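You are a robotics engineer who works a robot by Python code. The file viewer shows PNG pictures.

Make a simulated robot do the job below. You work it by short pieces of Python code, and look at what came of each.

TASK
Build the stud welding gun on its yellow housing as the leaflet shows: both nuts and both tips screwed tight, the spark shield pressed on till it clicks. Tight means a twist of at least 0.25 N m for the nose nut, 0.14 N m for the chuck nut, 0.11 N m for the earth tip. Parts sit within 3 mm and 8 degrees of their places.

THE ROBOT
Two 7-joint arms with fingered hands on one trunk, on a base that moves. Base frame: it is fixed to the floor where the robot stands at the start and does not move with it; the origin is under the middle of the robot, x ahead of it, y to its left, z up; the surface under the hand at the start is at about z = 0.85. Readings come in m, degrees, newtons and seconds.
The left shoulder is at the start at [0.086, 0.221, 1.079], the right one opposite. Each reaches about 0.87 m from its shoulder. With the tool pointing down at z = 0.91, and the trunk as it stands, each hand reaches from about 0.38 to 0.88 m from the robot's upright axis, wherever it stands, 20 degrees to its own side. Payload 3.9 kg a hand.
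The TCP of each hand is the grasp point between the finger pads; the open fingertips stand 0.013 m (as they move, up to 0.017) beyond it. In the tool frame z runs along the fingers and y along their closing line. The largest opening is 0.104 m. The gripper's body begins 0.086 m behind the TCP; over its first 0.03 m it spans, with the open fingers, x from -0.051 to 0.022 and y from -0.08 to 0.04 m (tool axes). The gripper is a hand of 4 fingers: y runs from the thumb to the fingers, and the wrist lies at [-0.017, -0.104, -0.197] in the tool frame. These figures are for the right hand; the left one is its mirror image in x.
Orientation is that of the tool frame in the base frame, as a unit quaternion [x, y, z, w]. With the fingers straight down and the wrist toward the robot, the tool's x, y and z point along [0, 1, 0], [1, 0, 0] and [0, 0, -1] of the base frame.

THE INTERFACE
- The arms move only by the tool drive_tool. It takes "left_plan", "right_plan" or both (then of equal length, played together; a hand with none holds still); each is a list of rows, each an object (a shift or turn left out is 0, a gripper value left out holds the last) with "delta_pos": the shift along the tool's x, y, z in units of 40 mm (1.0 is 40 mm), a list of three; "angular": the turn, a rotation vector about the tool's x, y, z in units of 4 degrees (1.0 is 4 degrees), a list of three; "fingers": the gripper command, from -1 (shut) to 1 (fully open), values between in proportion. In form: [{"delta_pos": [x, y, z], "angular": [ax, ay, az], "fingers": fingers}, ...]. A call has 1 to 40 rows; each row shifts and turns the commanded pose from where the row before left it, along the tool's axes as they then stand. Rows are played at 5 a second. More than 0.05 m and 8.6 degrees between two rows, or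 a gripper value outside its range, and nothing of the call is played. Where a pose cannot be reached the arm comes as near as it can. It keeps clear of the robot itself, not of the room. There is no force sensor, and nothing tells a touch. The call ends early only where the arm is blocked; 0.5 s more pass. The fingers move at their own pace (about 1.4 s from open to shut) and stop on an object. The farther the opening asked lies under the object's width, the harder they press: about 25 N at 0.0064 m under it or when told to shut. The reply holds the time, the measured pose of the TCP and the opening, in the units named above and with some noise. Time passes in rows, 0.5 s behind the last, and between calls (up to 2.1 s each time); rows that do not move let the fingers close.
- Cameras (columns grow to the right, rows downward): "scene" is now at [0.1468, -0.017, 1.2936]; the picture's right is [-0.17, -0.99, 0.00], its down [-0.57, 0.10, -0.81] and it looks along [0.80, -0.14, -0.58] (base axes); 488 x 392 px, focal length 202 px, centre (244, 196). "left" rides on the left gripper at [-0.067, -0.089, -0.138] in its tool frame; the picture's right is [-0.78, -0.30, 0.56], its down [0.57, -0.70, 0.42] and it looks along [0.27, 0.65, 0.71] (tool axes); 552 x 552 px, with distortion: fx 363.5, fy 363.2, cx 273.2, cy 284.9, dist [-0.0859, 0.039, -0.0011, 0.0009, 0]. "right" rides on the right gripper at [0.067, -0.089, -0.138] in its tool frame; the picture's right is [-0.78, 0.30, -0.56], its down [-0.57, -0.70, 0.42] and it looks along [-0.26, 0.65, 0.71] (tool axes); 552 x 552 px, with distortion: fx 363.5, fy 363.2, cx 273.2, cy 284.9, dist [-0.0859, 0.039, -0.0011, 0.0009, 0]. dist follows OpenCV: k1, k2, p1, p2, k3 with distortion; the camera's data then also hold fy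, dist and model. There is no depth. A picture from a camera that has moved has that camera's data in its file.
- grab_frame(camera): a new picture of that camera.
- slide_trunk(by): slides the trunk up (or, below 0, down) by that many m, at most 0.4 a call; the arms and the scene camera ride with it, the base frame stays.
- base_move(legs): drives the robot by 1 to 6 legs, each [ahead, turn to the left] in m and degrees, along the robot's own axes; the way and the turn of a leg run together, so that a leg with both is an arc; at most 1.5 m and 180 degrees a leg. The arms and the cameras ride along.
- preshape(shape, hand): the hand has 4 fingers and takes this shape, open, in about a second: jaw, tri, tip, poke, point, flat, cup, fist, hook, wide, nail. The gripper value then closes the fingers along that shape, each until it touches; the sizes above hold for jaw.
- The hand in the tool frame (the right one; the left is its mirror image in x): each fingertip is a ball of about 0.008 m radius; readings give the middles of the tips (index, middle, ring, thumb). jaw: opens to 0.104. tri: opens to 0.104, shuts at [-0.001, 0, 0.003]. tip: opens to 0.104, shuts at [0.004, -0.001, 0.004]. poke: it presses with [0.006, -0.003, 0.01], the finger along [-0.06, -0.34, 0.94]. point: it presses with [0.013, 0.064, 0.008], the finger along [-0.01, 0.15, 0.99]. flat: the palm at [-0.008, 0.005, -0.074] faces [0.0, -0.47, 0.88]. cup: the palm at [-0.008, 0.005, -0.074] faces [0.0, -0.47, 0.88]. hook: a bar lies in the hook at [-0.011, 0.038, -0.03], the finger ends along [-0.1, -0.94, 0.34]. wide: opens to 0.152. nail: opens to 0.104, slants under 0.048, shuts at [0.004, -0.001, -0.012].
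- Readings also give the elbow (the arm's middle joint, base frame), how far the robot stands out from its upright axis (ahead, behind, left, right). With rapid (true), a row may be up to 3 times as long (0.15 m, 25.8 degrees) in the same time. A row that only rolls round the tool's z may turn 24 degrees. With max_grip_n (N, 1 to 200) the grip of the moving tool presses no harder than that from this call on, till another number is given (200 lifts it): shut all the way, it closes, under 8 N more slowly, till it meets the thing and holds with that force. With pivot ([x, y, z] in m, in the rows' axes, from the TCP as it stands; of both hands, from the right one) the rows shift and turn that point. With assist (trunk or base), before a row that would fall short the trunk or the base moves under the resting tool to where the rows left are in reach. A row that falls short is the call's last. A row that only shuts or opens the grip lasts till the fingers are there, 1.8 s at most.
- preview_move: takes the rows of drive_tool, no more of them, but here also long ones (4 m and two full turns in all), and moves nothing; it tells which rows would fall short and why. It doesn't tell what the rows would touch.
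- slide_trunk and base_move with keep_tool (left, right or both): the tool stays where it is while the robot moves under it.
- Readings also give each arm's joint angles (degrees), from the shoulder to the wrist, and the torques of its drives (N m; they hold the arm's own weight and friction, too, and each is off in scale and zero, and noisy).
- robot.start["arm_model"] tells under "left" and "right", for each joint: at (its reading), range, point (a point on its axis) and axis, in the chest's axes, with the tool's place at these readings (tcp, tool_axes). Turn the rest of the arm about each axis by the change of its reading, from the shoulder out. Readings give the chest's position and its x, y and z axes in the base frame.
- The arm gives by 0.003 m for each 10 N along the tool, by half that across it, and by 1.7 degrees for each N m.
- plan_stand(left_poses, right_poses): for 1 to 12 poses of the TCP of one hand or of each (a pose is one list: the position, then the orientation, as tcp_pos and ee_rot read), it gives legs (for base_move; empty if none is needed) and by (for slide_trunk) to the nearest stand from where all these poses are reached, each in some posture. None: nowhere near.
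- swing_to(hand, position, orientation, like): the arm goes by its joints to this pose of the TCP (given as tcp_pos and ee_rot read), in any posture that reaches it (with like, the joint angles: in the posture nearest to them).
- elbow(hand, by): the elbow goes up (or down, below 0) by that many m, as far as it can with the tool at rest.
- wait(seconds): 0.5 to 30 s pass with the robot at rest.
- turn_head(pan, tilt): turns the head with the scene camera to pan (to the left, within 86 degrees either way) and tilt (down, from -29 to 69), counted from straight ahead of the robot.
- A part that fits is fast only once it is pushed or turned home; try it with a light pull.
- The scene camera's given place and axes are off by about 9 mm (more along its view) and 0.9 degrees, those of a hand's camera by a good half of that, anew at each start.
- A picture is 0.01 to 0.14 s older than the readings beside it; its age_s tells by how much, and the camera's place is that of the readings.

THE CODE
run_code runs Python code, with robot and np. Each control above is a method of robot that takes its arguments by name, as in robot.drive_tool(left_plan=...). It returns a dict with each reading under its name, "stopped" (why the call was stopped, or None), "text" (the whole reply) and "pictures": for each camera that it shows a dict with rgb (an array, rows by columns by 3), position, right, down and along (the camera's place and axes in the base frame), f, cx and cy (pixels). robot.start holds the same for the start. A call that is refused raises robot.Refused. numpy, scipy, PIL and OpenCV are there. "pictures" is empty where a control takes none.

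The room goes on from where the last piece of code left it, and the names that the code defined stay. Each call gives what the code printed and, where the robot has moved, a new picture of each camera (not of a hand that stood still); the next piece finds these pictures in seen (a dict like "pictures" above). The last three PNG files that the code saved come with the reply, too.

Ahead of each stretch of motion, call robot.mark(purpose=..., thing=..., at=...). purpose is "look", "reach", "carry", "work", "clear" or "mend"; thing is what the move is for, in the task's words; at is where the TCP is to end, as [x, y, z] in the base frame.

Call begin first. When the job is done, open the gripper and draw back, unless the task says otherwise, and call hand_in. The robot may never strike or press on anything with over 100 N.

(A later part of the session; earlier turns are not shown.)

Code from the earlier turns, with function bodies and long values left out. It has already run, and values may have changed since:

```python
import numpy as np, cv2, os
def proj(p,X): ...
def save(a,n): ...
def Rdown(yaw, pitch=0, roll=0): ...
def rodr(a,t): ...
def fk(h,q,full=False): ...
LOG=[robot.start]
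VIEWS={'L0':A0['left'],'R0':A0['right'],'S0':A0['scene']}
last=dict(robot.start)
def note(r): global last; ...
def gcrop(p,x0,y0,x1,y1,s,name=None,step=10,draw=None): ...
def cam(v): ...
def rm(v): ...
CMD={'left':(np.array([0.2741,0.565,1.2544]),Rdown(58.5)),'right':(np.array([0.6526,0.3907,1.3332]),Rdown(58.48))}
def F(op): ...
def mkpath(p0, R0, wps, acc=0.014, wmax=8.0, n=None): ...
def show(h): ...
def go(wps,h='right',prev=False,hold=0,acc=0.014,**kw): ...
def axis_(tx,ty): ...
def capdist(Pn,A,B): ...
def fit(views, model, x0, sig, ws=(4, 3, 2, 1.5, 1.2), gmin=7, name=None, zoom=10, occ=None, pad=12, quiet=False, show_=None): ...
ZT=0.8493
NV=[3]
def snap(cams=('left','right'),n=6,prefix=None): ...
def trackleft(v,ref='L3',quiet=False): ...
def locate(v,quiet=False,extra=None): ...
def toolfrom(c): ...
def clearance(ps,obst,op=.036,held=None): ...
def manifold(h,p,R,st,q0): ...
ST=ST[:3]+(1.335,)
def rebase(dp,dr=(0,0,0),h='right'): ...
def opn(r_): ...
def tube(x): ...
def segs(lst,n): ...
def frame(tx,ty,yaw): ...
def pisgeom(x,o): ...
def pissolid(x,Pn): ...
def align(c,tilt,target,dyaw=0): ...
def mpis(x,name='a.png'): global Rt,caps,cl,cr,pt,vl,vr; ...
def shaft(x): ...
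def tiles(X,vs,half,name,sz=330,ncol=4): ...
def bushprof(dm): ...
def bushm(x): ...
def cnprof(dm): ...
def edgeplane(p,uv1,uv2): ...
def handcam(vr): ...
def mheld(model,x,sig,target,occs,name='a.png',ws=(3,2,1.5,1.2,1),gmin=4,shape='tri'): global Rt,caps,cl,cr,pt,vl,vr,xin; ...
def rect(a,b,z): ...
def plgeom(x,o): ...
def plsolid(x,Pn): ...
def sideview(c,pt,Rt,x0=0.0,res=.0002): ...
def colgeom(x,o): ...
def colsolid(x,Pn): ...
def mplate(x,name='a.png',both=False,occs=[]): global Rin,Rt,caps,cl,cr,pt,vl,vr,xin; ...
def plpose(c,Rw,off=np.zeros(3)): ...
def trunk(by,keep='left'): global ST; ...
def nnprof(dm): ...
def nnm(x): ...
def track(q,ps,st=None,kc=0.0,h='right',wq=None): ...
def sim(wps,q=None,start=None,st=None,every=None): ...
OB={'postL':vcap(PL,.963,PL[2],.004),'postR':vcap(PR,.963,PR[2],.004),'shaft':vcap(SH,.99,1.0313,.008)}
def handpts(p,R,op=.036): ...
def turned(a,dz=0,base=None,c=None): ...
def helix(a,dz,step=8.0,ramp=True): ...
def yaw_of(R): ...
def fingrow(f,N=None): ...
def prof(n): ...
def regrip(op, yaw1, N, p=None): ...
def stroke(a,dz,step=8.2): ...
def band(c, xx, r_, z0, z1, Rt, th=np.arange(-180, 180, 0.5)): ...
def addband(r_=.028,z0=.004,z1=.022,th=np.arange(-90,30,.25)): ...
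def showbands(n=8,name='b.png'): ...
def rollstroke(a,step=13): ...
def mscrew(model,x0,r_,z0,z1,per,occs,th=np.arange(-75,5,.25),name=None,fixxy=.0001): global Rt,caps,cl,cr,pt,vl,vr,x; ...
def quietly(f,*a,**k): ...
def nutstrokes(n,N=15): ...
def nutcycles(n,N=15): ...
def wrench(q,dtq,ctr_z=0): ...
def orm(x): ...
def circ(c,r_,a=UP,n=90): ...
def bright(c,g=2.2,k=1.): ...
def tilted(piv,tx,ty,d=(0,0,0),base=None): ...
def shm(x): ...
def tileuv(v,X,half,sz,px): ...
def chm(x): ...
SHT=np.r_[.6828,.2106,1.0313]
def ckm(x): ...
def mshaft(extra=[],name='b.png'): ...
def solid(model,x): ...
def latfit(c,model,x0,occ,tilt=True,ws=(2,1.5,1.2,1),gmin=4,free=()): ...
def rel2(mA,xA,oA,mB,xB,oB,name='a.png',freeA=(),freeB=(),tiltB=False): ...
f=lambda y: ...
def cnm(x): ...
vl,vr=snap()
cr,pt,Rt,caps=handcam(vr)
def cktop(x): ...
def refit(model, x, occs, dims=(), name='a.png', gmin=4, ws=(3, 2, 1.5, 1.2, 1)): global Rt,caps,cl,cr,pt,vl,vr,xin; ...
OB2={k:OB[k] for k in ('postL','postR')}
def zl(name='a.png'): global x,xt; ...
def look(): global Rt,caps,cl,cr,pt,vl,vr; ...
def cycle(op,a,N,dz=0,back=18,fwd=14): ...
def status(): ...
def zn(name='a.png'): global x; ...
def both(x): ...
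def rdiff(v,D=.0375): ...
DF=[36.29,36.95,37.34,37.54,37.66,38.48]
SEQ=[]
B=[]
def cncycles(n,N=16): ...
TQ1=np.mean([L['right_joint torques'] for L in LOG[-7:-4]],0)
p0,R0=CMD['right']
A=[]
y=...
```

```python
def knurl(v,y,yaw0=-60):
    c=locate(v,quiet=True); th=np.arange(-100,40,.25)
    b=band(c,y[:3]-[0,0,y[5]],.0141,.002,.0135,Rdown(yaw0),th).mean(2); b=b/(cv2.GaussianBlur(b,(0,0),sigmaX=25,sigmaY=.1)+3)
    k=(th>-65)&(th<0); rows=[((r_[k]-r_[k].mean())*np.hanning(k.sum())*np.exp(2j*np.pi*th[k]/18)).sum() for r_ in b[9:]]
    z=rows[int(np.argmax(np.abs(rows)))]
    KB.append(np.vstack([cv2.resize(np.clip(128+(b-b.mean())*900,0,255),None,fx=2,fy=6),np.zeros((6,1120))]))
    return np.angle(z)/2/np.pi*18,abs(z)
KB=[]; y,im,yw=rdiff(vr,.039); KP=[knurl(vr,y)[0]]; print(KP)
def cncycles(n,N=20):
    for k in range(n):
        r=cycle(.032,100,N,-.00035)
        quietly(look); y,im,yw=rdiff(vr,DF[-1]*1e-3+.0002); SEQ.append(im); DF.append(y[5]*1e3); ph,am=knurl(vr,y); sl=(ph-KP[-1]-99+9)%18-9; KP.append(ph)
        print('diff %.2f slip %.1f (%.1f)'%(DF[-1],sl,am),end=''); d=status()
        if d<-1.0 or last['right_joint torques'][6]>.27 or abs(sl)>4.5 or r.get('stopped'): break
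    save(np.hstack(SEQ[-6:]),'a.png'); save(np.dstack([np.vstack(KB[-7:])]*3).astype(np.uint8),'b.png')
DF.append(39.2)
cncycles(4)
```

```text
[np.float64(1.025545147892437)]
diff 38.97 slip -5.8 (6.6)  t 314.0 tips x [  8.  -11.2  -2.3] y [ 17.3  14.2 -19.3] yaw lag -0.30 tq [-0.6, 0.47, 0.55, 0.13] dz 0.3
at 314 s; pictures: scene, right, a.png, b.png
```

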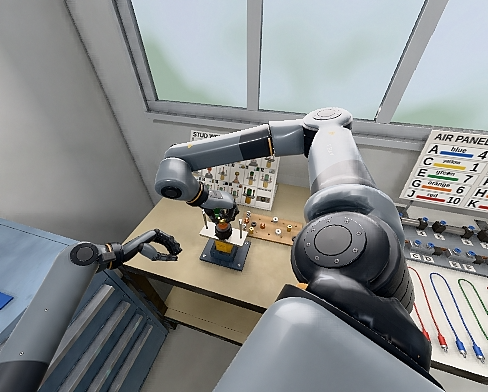

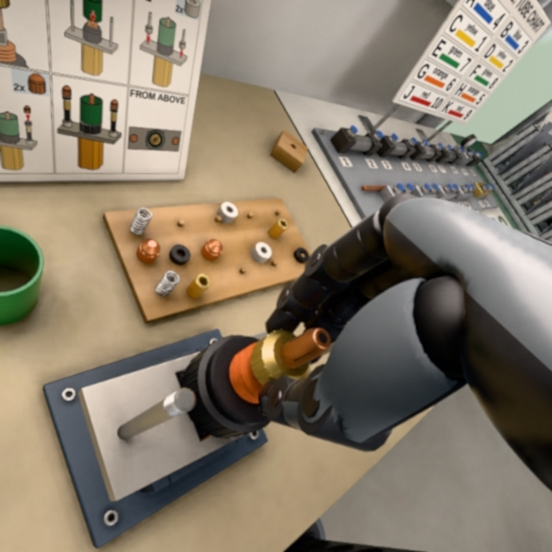

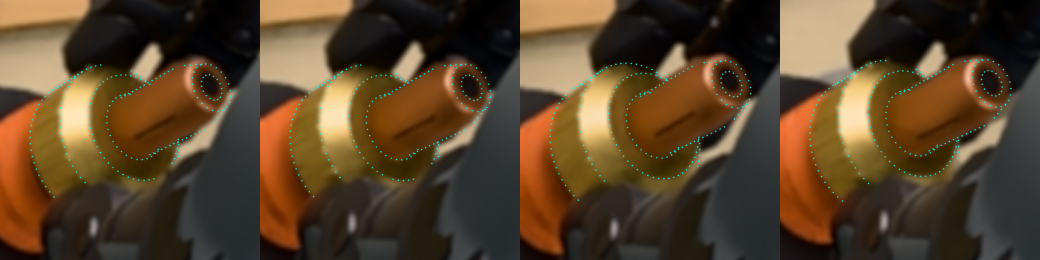

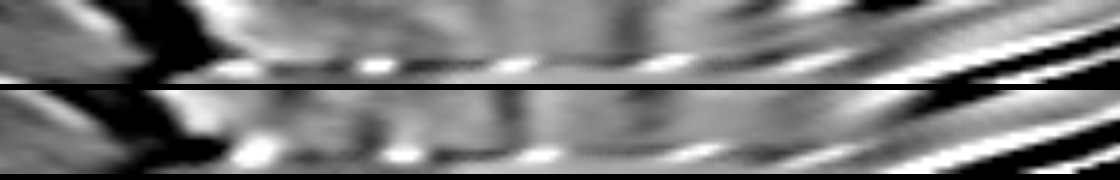

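```python
def cncycles(n,N=20):
    for k in range(n):
        r=cycle(.032,100,N,-.0003)
        quietly(look); y,im,yw=rdiff(vr,DF[-1]*1e-3+.0002); SEQ.append(im); DF.append(y[5]*1e3); ph,am=knurl(vr,y); sl=(ph-KP[-1]+9)%18-9; KP.append(ph)
        print('diff %.2f phase step %.1f (%.1f)'%(DF[-1],sl,am),end=''); d=status()
        if d<-1.4 or last['right_joint torques'][6]>.25 or abs(sl)<2 or r.get('stopped'): break
    save(np.hstack(SEQ[-6:]),'a.png'); save(np.dstack([np.vstack(KB[-7:])]*3).astype(np.uint8),'b.png')
cncycles(4)
```

```text
diff 39.38 phase step -8.7 (4.9)  t 320.1 tips x [  8.3 -10.7  -1. ] y [ 18.5  15.9 -17.4] yaw lag 0.10 tq [-0.78, 0.29, 1.04, 0.09] dz -0.2
diff 39.44 phase step 6.8 (6.8)  t 326.2 tips x [  8.3 -11.1  -0.8] y [ 16.8  15.3 -18.9] yaw lag -0.07 tq [-0.66, 0.41, 1.0, 0.08] dz 0.2
diff 39.58 phase step 6.5 (4.8)  t 332.0 tips x [  7.8 -10.7  -1.3] y [ 17.8  13.8 -17.4] yaw lag 0.32 tq [-0.77, 0.24, 0.68, 0.13] dz 0.4
diff 39.84 phase step 4.7 (6.8)  t 337.7 tips x [  8.3 -10.7   0.1] y [ 17.4  13.8 -17.6] yaw lag -0.14 tq [-1.6, 0.0, 0.81, 0.08] dz 0.4
at 338 s; pictures: scene, a.png, b.png
```

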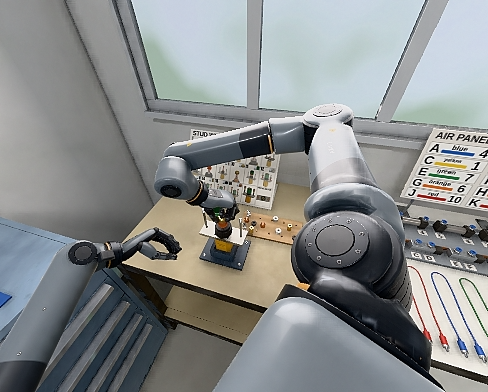

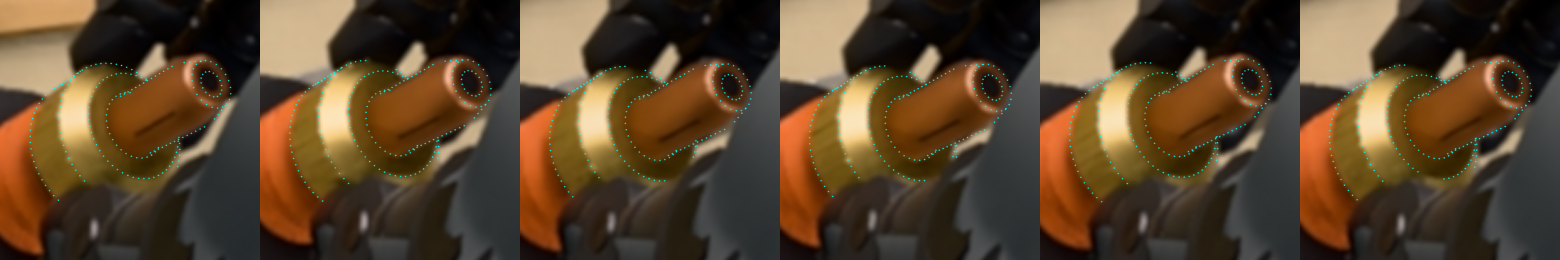

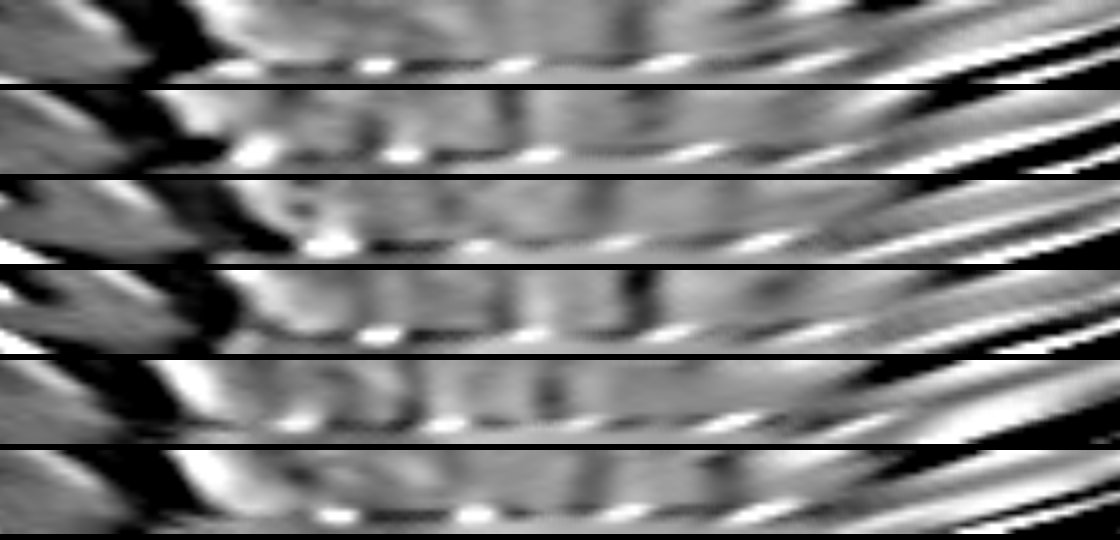

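```python
print(CMD['right'][0]); cncycles(5)
```

```text
[0.6841 0.2108 1.0323]
diff 40.03 phase step 7.1 (6.0)  t 343.5 tips x [  8.2 -11.5  -2.9] y [ 18.7  14.7 -17.2] yaw lag 0.54 tq [-1.83, -0.09, 1.17, 0.31] dz 0.3
at 344 s; pictures: scene, a.png, b.png
```

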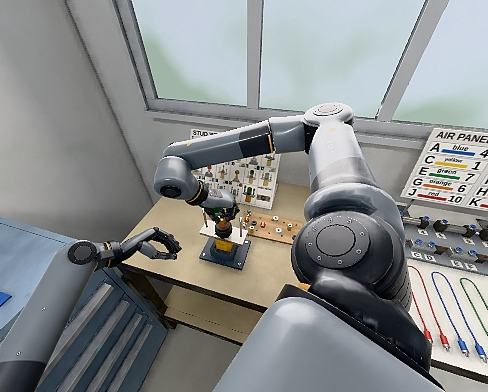

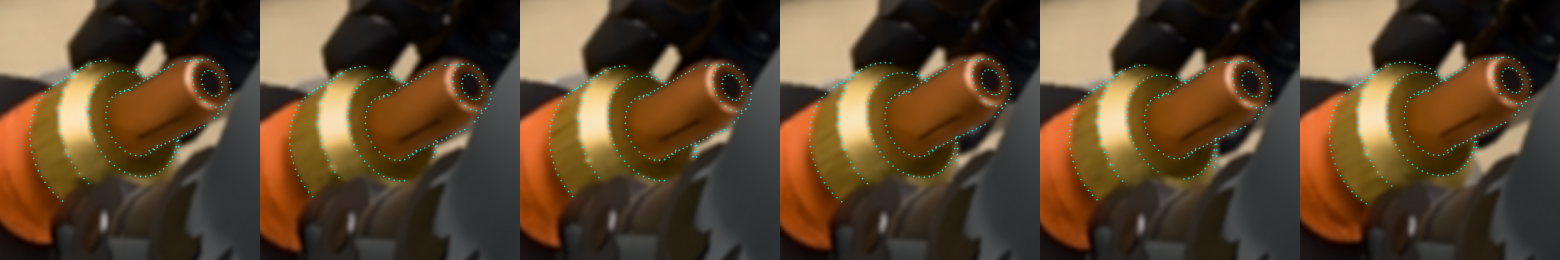

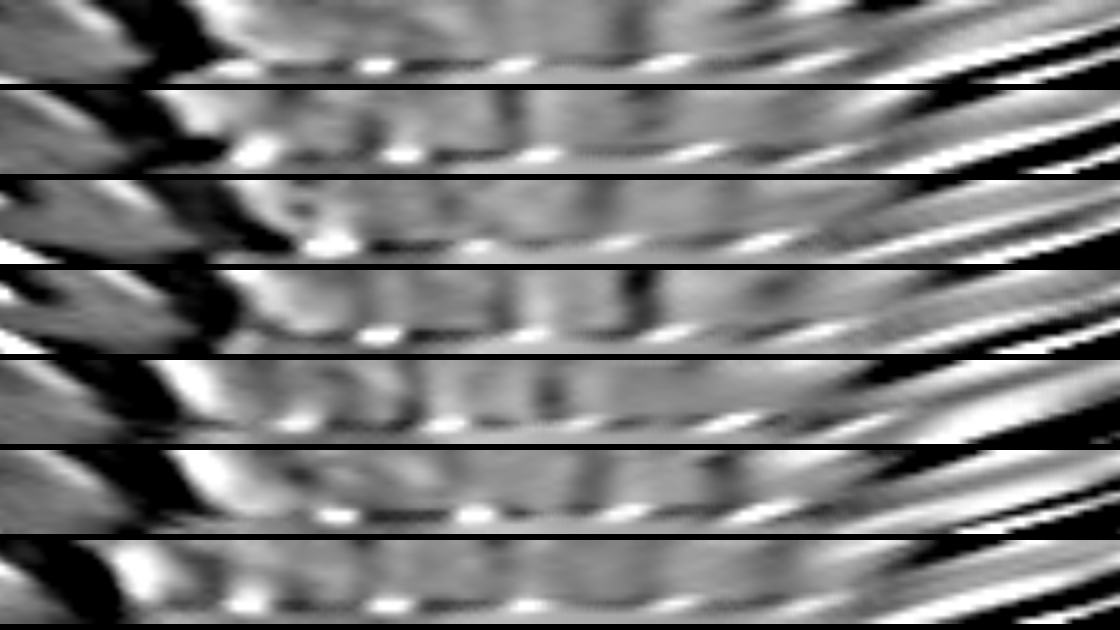

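```python
TQ1=np.mean([L['right_joint torques'] for L in LOG[-6:-1]],0); print(TQ1, np.std([L['right_joint torques'] for L in LOG[-6:-1]],0))
w=wrench(last['right_joint angles'],np.array(last['right_joint torques'])-TQ1)
g=robot.grab_frame(camera='right'); print([k for k in g.keys()])
note(robot.wait(seconds=0.5)); show('right'); quietly(look); status()
w=wrench(last['right_joint angles'],np.array(last['right_joint torques'])-TQ1)
```

```text
[12.498  8.038  8.222 -0.882  0.282  0.816  0.102] [0.3217701  0.60104576 0.14702381 0.3653163  0.16314411 0.18618271
 0.02315167]
axis.z [-0.29  0.86 -0.09 -0.97  0.23  0.24  0.8 ] wrench [ 1.12  1.33 -0.49 -0.03 -0.01  0.19] sd [0.82 0.85 1.25 0.1  0.09 0.09]
['stopped', 'text', 'taken', 'pictures']
right t 344.0 tcp [0.6809 0.2112 1.0328] off mm [-3.2  0.4  0.8] rot [-0.27 -0.31  0.6 ] open 0.0187 q [63.7, 83.2, -71.8, 108.5, -103.3, 110.9, -24.0] trunk 1.2903
   tips [[8.2, 18.7, 5.1], [-10.6, 14.3, 2.7], [-29.5, -4.1, -63.6], [-2.2, -18.2, 2.2]] tq [12.58, 8.96, 8.14, -1.64, -0.3, 1.0, 0.4]
  t 344.0 tips x [  8.2 -10.6  -2.2] y [ 18.7  14.3 -18.2] yaw lag 0.60 tq [-1.64, -0.3, 1.0, 0.4] dz 0.3
axis.z [-0.29  0.86 -0.09 -0.97  0.23  0.24  0.8 ] wrench [ 1.72  1.34 -0.11 -0.01  0.02  0.25] sd [0.82 0.85 1.26 0.1  0.09 0.09]
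at 344 s; pictures: scene
```

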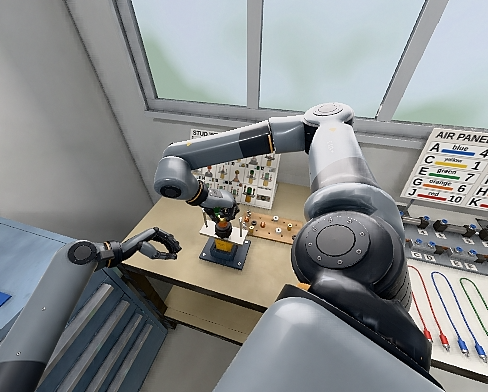

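```python
r=note(robot.drive_tool(right_plan=[{'angular':[0,0,.75]},{'angular':[0,0,.75]}]))
p0,R0=CMD['right']; CMD['right']=(p0,R0@rm([0,0,np.radians(6)])); show('right')
quietly(look); y,im,yw=rdiff(vr,.040); print(y*1e3); status(); ph,am=knurl(vr,y); print('nut turned',(ph-KP[-1]+9)%18-9)
w=wrench(last['right_joint angles'],np.array(last['right_joint torques'])-TQ1)
save(np.dstack([np.vstack(KB[-3:])]*3).astype(np.uint8),'b.png')
XG=np.array([.8418,.277,.875]); tiles(XG,['R57','R73','R98','R108','L43','R3','R10','R89'],.05,'a.png',sz=400)
```

```text
right t 344.9 tcp [0.6783 0.2101 1.0326] off mm [-5.8 -0.7  0.6] rot [ 0.14 -0.09  0.49] open 0.0187 q [64.1, 82.4, -72.7, 106.0, -100.2, 111.0, -19.3] trunk 1.2924
   tips [[8.2, 18.7, 5.1], [-10.6, 14.3, 2.7], [-29.5, -4.1, -63.6], [-2.2, -18.2, 2.2]] tq [12.98, 8.68, 7.84, -2.34, -0.29, 1.16, 0.45]
[ 683.68677948  210.40720109 1062.3           0.           -0.
   40.03300413]
  t 344.9 tips x [  8.2 -10.6  -2.2] y [ 18.7  14.3 -18.2] yaw lag 0.42 tq [-2.34, -0.29, 1.16, 0.45] dz 0.4
nut turned 6.548625134937442
axis.z [-0.3   0.86 -0.09 -0.97  0.24  0.2   0.8 ] wrench [ 2.32  1.58 -0.59 -0.02 -0.01  0.31] sd [0.83 0.85 1.24 0.1  0.09 0.09]
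at 345 s; pictures: scene, right, b.png, a.png
```

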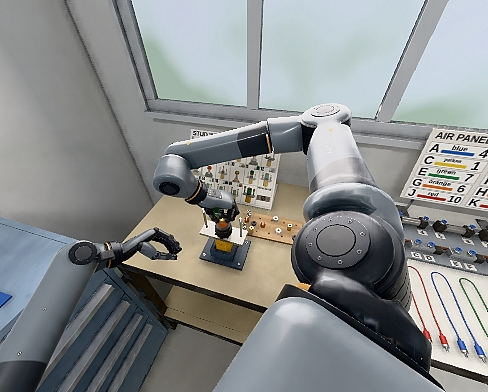

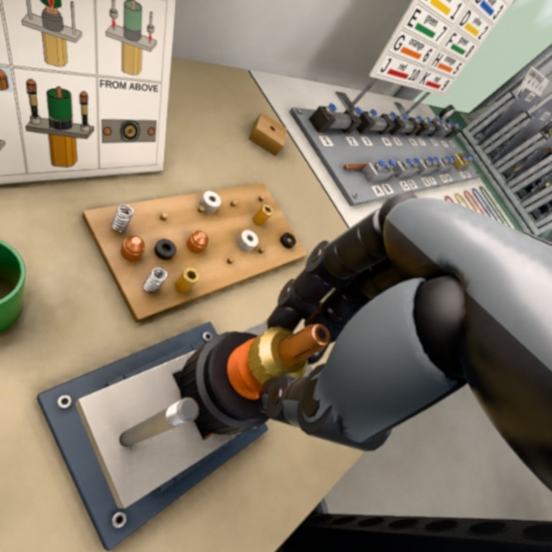

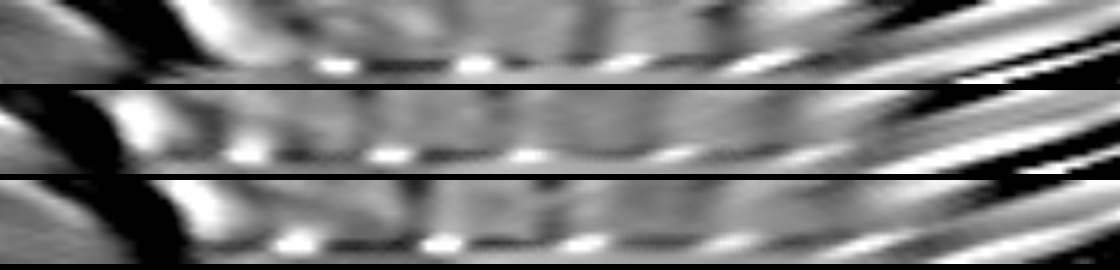

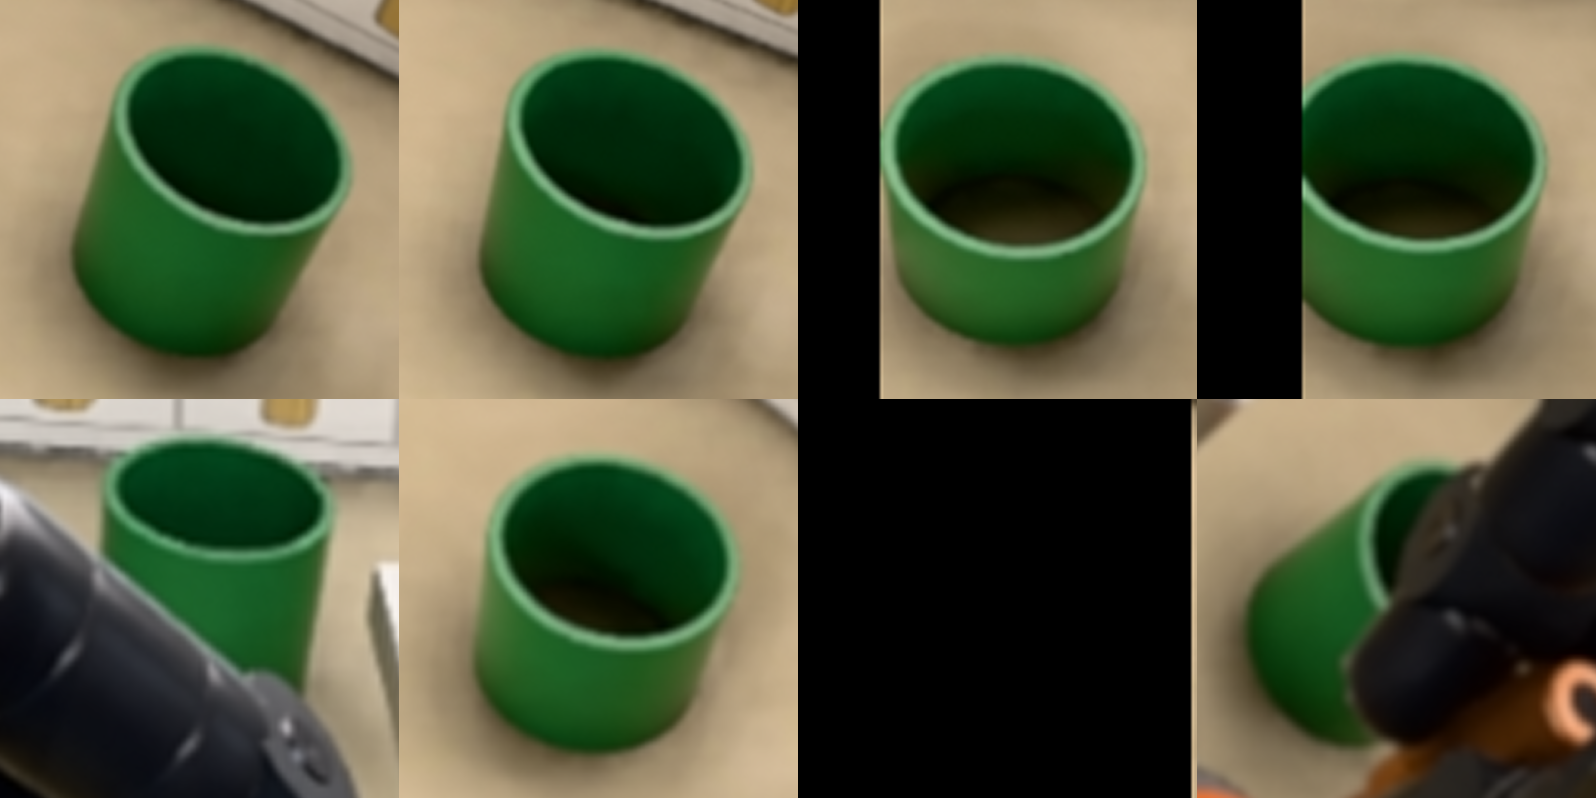

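```python
print('tool-cmd',(pt-CMD['right'][0])*1e3,last['robot x, y, heading'],last['chest position'],LOG[-4]['chest position'])
print(clearance([(pt,Rt)],OB2,.019))
for L in LOG[-9:]: print(L['time'],L['right_tcp_pos'],L['robot x, y, heading'],L['right_joint torques'],L['left_tcp_pos'])
save(np.hstack([gcrop(VIEWS['L%d'%k],280,60,520,320,3) for k in (NV[0]-3,NV[0])]),'a.png')
s=robot.grab_frame(camera='scene')['pictures']['scene']; save(gcrop(s,150,120,290,280,6),'b.png')
print(vl,[ (k,np.round(trackleft('L%d'%k,quiet=True)['position']*1e3,1)) for k in range(NV[0]-4,NV[0]+1)])
```

```text
tool-cmd [-3.80160847 -1.19967304  0.36728244] [0.1593, 0.032, 58.4] [0.1633, 0.033, 1.2924] [0.1632, 0.0337, 1.2915]
{'postL': np.float64(27.1), 'postR': np.float64(14.9)}
308.2 [0.6832, 0.211, 1.035] [0.1594, 0.032, 58.4] [13.03, 7.71, 8.34, -1.14, 0.07, 1.09, 0.18] [0.5699, 0.3308, 0.9931]
314.0 [0.6832, 0.2105, 1.0352] [0.1594, 0.032, 58.4] [12.25, 7.22, 8.0, -0.6, 0.47, 0.55, 0.13] [0.5695, 0.3306, 0.9932]
320.1 [0.6836, 0.2111, 1.0346] [0.1594, 0.032, 58.4] [12.4, 8.57, 8.23, -0.78, 0.29, 1.04, 0.09] [0.5699, 0.3309, 0.9929]
326.2 [0.6841, 0.2113, 1.0346] [0.1593, 0.032, 58.4] [12.18, 8.64, 8.24, -0.66, 0.41, 1.0, 0.08] [0.5699, 0.3309, 0.993]
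332.0 [0.6819, 0.2106, 1.0338] [0.1593, 0.032, 58.4] [13.08, 8.35, 8.46, -0.77, 0.24, 0.68, 0.13] [0.5698, 0.3306, 0.993]
337.7 [0.6819, 0.2107, 1.0333] [0.1593, 0.032, 58.4] [12.58, 7.41, 8.18, -1.6, 0.0, 0.81, 0.08] [0.5694, 0.3307, 0.9934]
343.5 [0.6813, 0.2115, 1.0328] [0.1593, 0.032, 58.4] [12.88, 8.04, 7.78, -1.83, -0.09, 1.17, 0.31] [0.5687, 0.3308, 0.9937]
344.0 [0.6809, 0.2112, 1.0328] [0.1593, 0.032, 58.4] [12.58, 8.96, 8.14, -1.64, -0.3, 1.0, 0.4] [0.5687, 0.3306, 0.9938]
344.9 [0.6783, 0.2101, 1.0326] [0.1593, 0.032, 58.4] [12.98, 8.68, 7.84, -2.34, -0.29, 1.16, 0.45] [0.5685, 0.3305, 0.9939]
L117 [(113, array([ 472.8,  389.1, 1135.2])), (114, array([ 472.4,  389.4, 1135.5])), (115, array([ 471.7,  389.2, 1134.8])), (116, array([ 471.8,  389. , 1134.6])), (117, array([ 471.5,  388.8, 1134.9]))]
at 345 s; pictures: a.png, b.png
```

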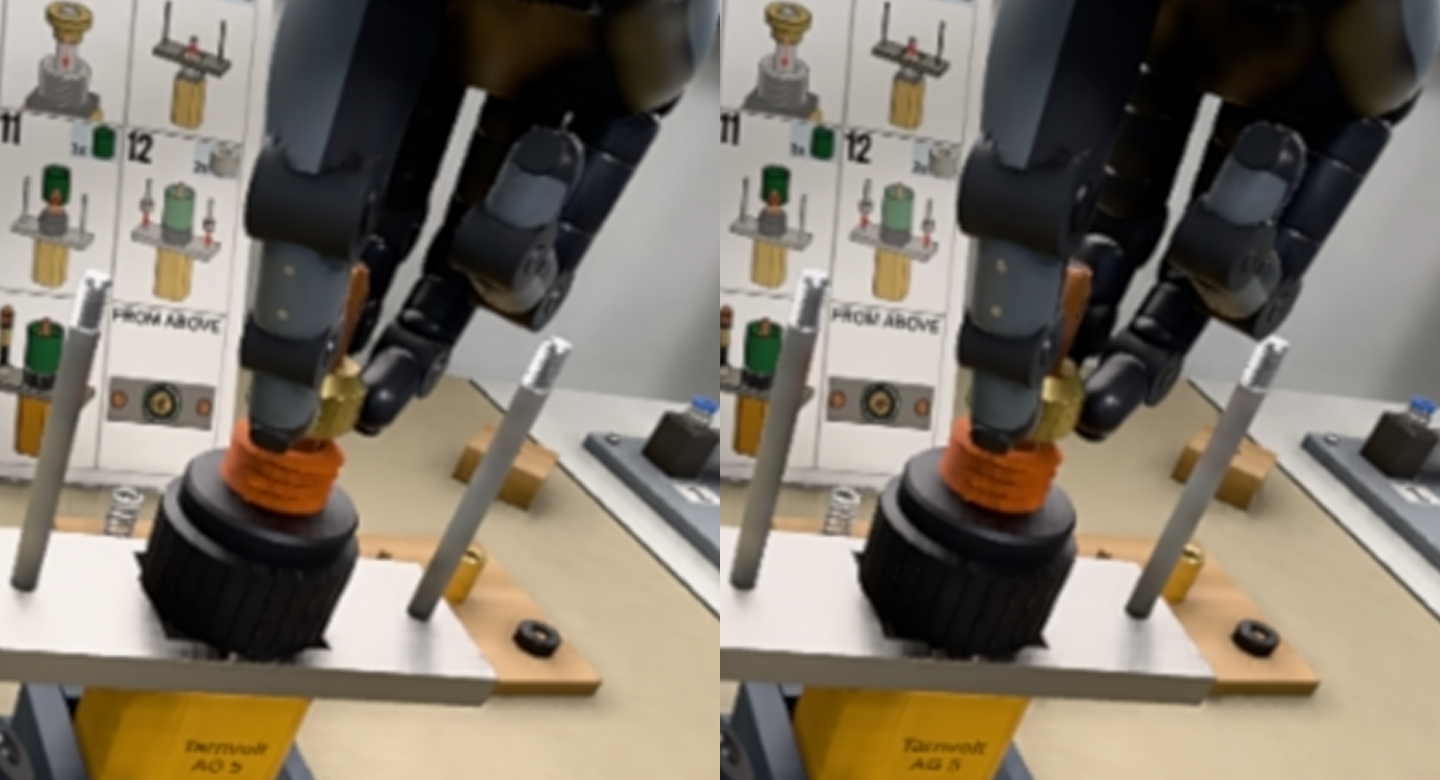

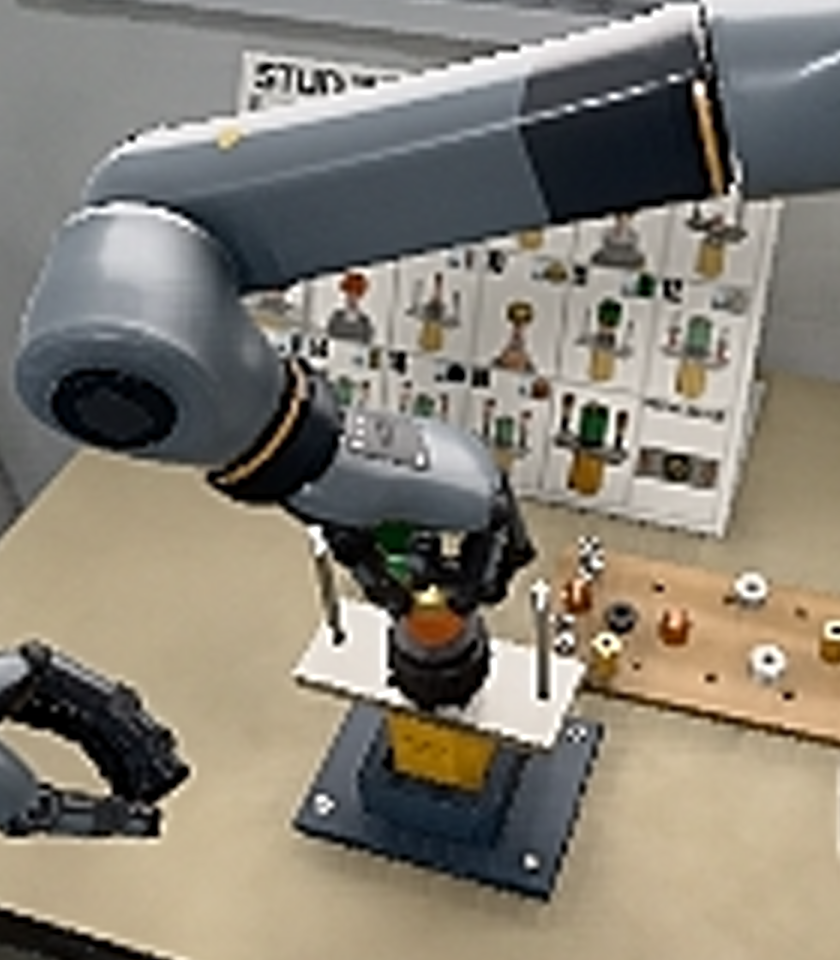

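```python
def shl(x): return x[:3],axis_(x[3],x[4]),[(x[5],0),(x[5],x[6])],[(x[7],x[6])]
cs=[locate(v,quiet=True) for v in ['R57','R73','R98']]+[cam('R3'),trackleft('L43',quiet=True)]
xg=fit(cs[:4],shl,[.8418,.277,ZT,0,0,.029,.052,.026],[.003,.003,.0005,0,0,.002,.004,.002],name='a.png',gmin=4,ws=(5,4,3,2,1.5,1.2))
OB['chuck']=(SHT-[0,0,.01],SHT+[0,0,.026],.007); OB['cnut']=(SHT-[0,0,.02],SHT,.015); OB['nn']=(np.r_[SHT[:2],.96],np.r_[SHT[:2],.975],.03)
OB.pop('shaft',None)
for yw in range(-50,71,15):
    R=Rdown(yw); pg=np.r_[xg[:2],ZT+xg[6]-.013]
    M=manifold('right',pg,R,ST,np.radians([20,90,-40,100,-125,70,-80]))
    print(yw,clearance([(pg,R)],OB,.072),int(max(m[2].min() for m in M)) if M else None)
```

```text
x [837.35, 274.41, 849.32, 0.0, 0.0, 26.34, 55.38, 26.21] sd [0.12, 0.05, 0.22, 0.0, 0.0, 0.04, 0.17, 0.04] [(191, 0.36), (195, 0.28), (177, 0.31), (209, 0.42)]
-50 {'postL': np.float64(59.2), 'postR': np.float64(150.6), 'chuck': np.float64(101.4), 'leaf': np.float64(174.3), 'cnut': np.float64(92.9), 'nn': np.float64(82.5)} 37
-35 {'postL': np.float64(38.3), 'postR': np.float64(142.7), 'chuck': np.float64(83.8), 'leaf': np.float64(180.0), 'cnut': np.float64(79.6), 'nn': np.float64(75.7)} 42
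-20 {'postL': np.float64(20.8), 'postR': np.float64(121.9), 'chuck': np.float64(60.6), 'leaf': np.float64(189.9), 'cnut': np.float64(60.9), 'nn': np.float64(70.6)} 45
-5 {'postL': np.float64(15.9), 'postR': np.float64(97.9), 'chuck': np.float64(39.0), 'leaf': np.float64(192.1), 'cnut': np.float64(43.9), 'nn': np.float64(62.1)} 41
10 {'postL': np.float64(28.2), 'postR': np.float64(78.7), 'chuck': np.float64(27.7), 'leaf': np.float64(196.1), 'cnut': np.float64(34.7), 'nn': np.float64(58.3)} 37
25 {'postL': np.float64(7.7), 'postR': np.float64(69.6), 'chuck': np.float64(32.6), 'leaf': np.float64(202.8), 'cnut': np.float64(38.7), 'nn': np.float64(50.4)} 37
40 {'postL': np.float64(-2.6), 'postR': np.float64(73.8), 'chuck': np.float64(33.3), 'leaf': np.float64(205.8), 'cnut': np.float64(25.3), 'nn': np.float64(28.7)} 45
55 {'postL': np.float64(14.2), 'postR': np.float64(72.0), 'chuck': np.float64(17.8), 'leaf': np.float64(195.3), 'cnut': np.float64(9.8), 'nn': np.float64(16.8)} 4
70 {'postL': np.float64(41.5), 'postR': np.float64(60.1), 'chuck': np.float64(22.2), 'leaf': np.float64(185.4), 'cnut': np.float64(14.2), 'nn': np.float64(20.1)} -35
at 345 s; pictures: a.png
```

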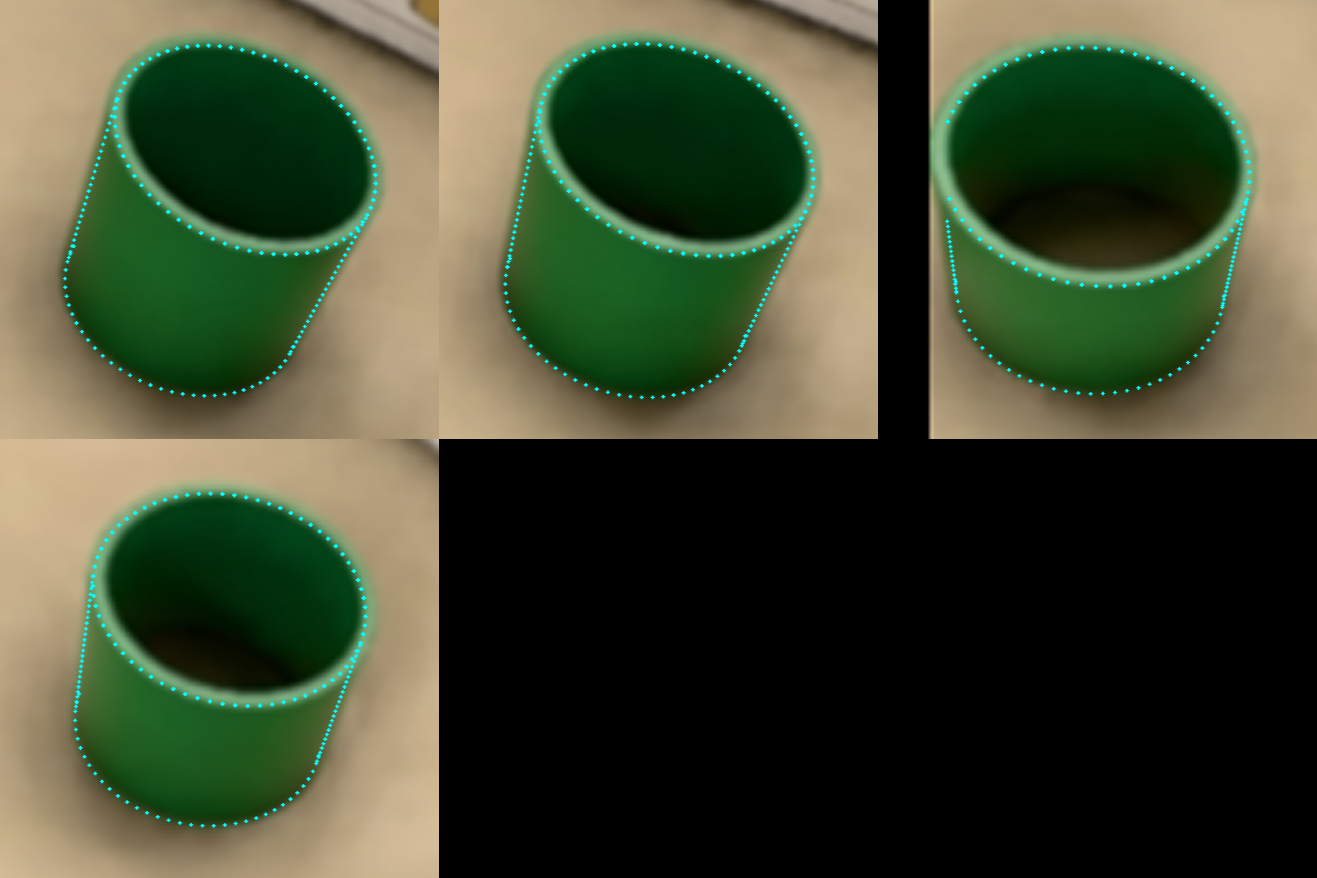

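```python
xg=fit(cs[:4],shl,[.8385,.275,ZT,0,0,.028,.0545,.0251],[.002,.002,.0002,0,0,.0005,.002,.0005],name='a.png',gmin=4,ws=(1.5,1.2,1.2,1))
def fromchest(P,st=None):
    st=st or ST; Q=rodr([0,0,1.],np.radians(st[2])); return np.asarray(P)@Q.T+np.r_[st[0],st[1],st[3]]
def armclear(wps,q=None,start=None,obs=None,n=14):
    q=np.radians(last['right_joint angles']) if q is None else np.radians(q); start=start or CMD['right']
    ps=mkpath(*start,wps,n=n*len(wps))[0]; T=track(q,ps,None,.02); out={}
    for nme,(A,B,r_) in (obs or OB).items():
        Q=np.array(A)+np.linspace(0,1,15)[:,None]*(np.array(B)-np.array(A)); best=9
        for t in T:
            P=fromchest(fk('right',np.radians(t[0]),True)[2]); best=min(best,(capdist(Q,P[3],P[5])-.055-r_).min())
        out[nme]=int(best*1e3)
    return out
P=fromchest(fk('right',np.radians(last['right_joint angles']),True)[2]); print(np.round(P,3),last['right_elbow'])
p0,R0=CMD['right']
for yw in (-50,-35):
    Rg=Rdown(yw); pgg=np.r_[xg[:2],ZT+xg[6]-.013]
    w1=[dict(p=p0+[0,0,.04],R=Rdown(-60),v=.02,r=.01),dict(p=p0+[.006,.002,.072],R=Rdown(-55),v=.035,r=.015),dict(p=[.80,.26,1.095],R=Rg,r=.04,f=F(.072)),dict(p=pgg+[0,0,.10],R=Rg,r=.03),dict(p=pgg+[0,0,.045],R=Rg,v=.025)]
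    q,s=sim(w1+[dict(p=pgg,R=Rg)]); print(clearance(mkpath(p0,R0,w1+[dict(p=pgg,R=Rg)],n=100)[0],OB,.036),armclear(w1+[dict(p=pgg,R=Rg)]))
```

```text
x [838.79, 274.33, 849.52, 0.0, 0.0, 27.65, 55.62, 24.78] sd [0.09, 0.03, 0.14, 0.0, 0.0, 0.04, 0.13, 0.03] [(206, 0.16), (208, 0.15), (188, 0.17), (207, 0.14)]
[[ 0.33   0.012  1.297]
 [ 0.396 -0.006  1.308]
 [ 0.481 -0.02   1.316]
 [ 0.685 -0.024  1.328]
 [ 0.704  0.084  1.303]
 [ 0.621  0.299  1.234]
 [ 0.635  0.269  1.19 ]] [0.6889, -0.0222, 1.3225]
end q [  63   62  -86   61 -113   85  -52] least margin 1 j6 at 19/72 max err 0.0000 min|q6| 85
{'postL': np.float64(19.0), 'postR': np.float64(14.4), 'chuck': np.float64(10.1), 'leaf': np.float64(187.8), 'cnut': np.float64(2.2), 'nn': np.float64(21.7)} {'postL': 29, 'postR': 85, 'chuck': 47, 'leaf': 308, 'cnut': 61, 'nn': 92}
end q [  62   66  -85   70 -120   79  -59] least margin 1 j6 at 18/72 max err 0.0000 min|q6| 79
{'postL': np.float64(19.0), 'postR': np.float64(14.4), 'chuck': np.float64(10.1), 'leaf': np.float64(191.3), 'cnut': np.float64(2.2), 'nn': np.float64(21.7)} {'postL': 15, 'postR': 75, 'chuck': 36, 'leaf': 303, 'cnut': 48, 'nn': 79}
at 345 s; pictures: a.png
```

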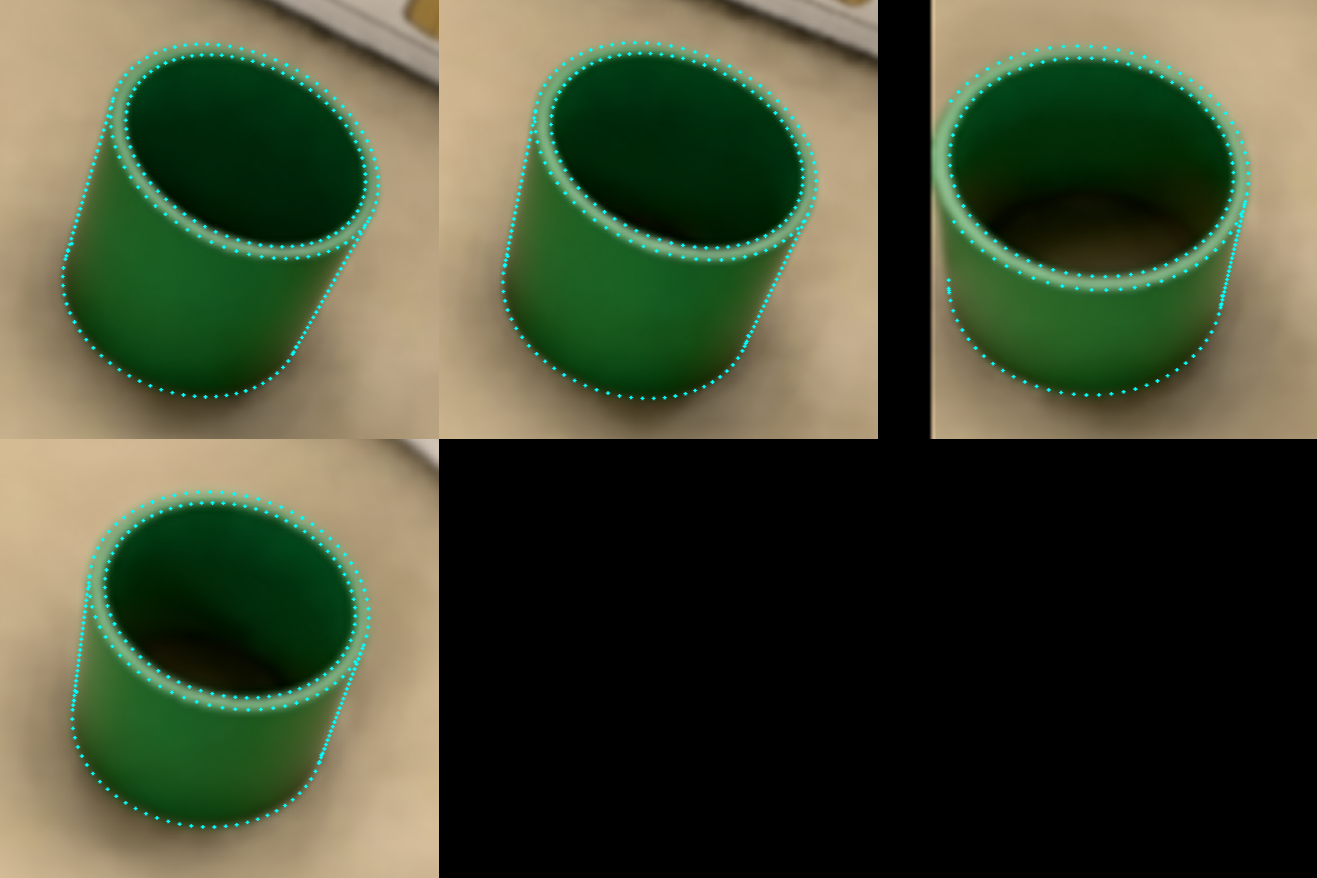

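```python
Rg=Rdown(-58); pgg=np.r_[xg[:2],ZT+xg[6]-.010]-Rg@[-.0005,0,0]
w1=[dict(p=p0+[0,0,.04],R=Rdown(-58),v=.02,r=.01),dict(p=p0+[.008,.002,.072],R=Rdown(-52),v=.035,r=.015),dict(p=[.80,.255,1.095],R=Rdown(-55),r=.04,f=F(.072)),dict(p=pgg+[0,0,.10],R=Rg,r=.03),dict(p=pgg+[0,0,.042],R=Rg,v=.025)]
q,s=sim(w1+[dict(p=pgg,R=Rg)]); print(clearance(mkpath(p0,R0,w1+[dict(p=pgg,R=Rg)],n=100)[0],OB,.038),armclear(w1+[dict(p=pgg,R=Rg)]))
robot.mark(purpose='clear',thing='chuck nut',at=[float(p0[0]),float(p0[1]),1.10])
fingrow(F(.038))
robot.mark(purpose='reach',thing='spark shield',at=pgg.tolist())
r=go(w1)
vl,vr=snap(); cr,pt,Rt,caps=handcam(vr)
x=fit([cr],shl,xg,[.003,.003,.0003,0,0,0,0,0],occ=[([],caps)],name='a.png',gmin=4,ws=(5,3,2,1.5,1.2))
cl=trackleft(vl,quiet=True); save(VIEWS[vl]['rgb'].astype(np.uint8),'b.png')
y=fit([cl],both,np.r_[SHT[:2],1.0623,0,0,.040],[.001,.001,.001,.02,.02,.002],name='c.png',gmin=4,pad=25)
```

```text
end q [  64   59  -86   56 -111   88  -48] least margin 2 j6 at 19/72 max err 0.0000 min|q6| 88
{'postL': np.float64(18.5), 'postR': np.float64(14.0), 'chuck': np.float64(11.1), 'leaf': np.float64(187.6), 'cnut': np.float64(3.2), 'nn': np.float64(22.1)} {'postL': 38, 'postR': 90, 'chuck': 54, 'leaf': 310, 'cnut': 68, 'nn': 101}
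right t 349.5 tcp [0.8369 0.274  0.9385] off mm [-2.3 -0.6  1.6] rot [-0.11 -0.03  0.05] open 0.0694 q [61.8, 64.1, -75.1, 63.5, -115.8, 95.9, -49.6] trunk 1.292
   tips [[11.1, 42.9, 3.2], [-11.0, 42.8, 3.7], [-30.3, -7.0, -54.4], [0.8, -44.5, 2.5]] tq [16.08, 8.58, 7.05, -1.05, 0.11, 0.36, 0.14]
cam-cmd [-0.7 -1.2  1.3] read-cmd [-2.3 -0.6  1.6]
x [840.52, 275.81, 849.4, 0.0, 0.0, 27.65, 55.62, 24.78] sd [0.04, 0.1, 0.15, 0.0, 0.0, 0.0, 0.0, 0.0] [(217, 0.22)]
x [683.07, 210.9, 1061.85, 5.51, 11.17, 40.06] sd [0.59, 0.5, 0.23, 7.34, 6.86, 0.17] [(241, 0.24)]
at 349 s; pictures: scene, right, a.png, b.png, c.png
```

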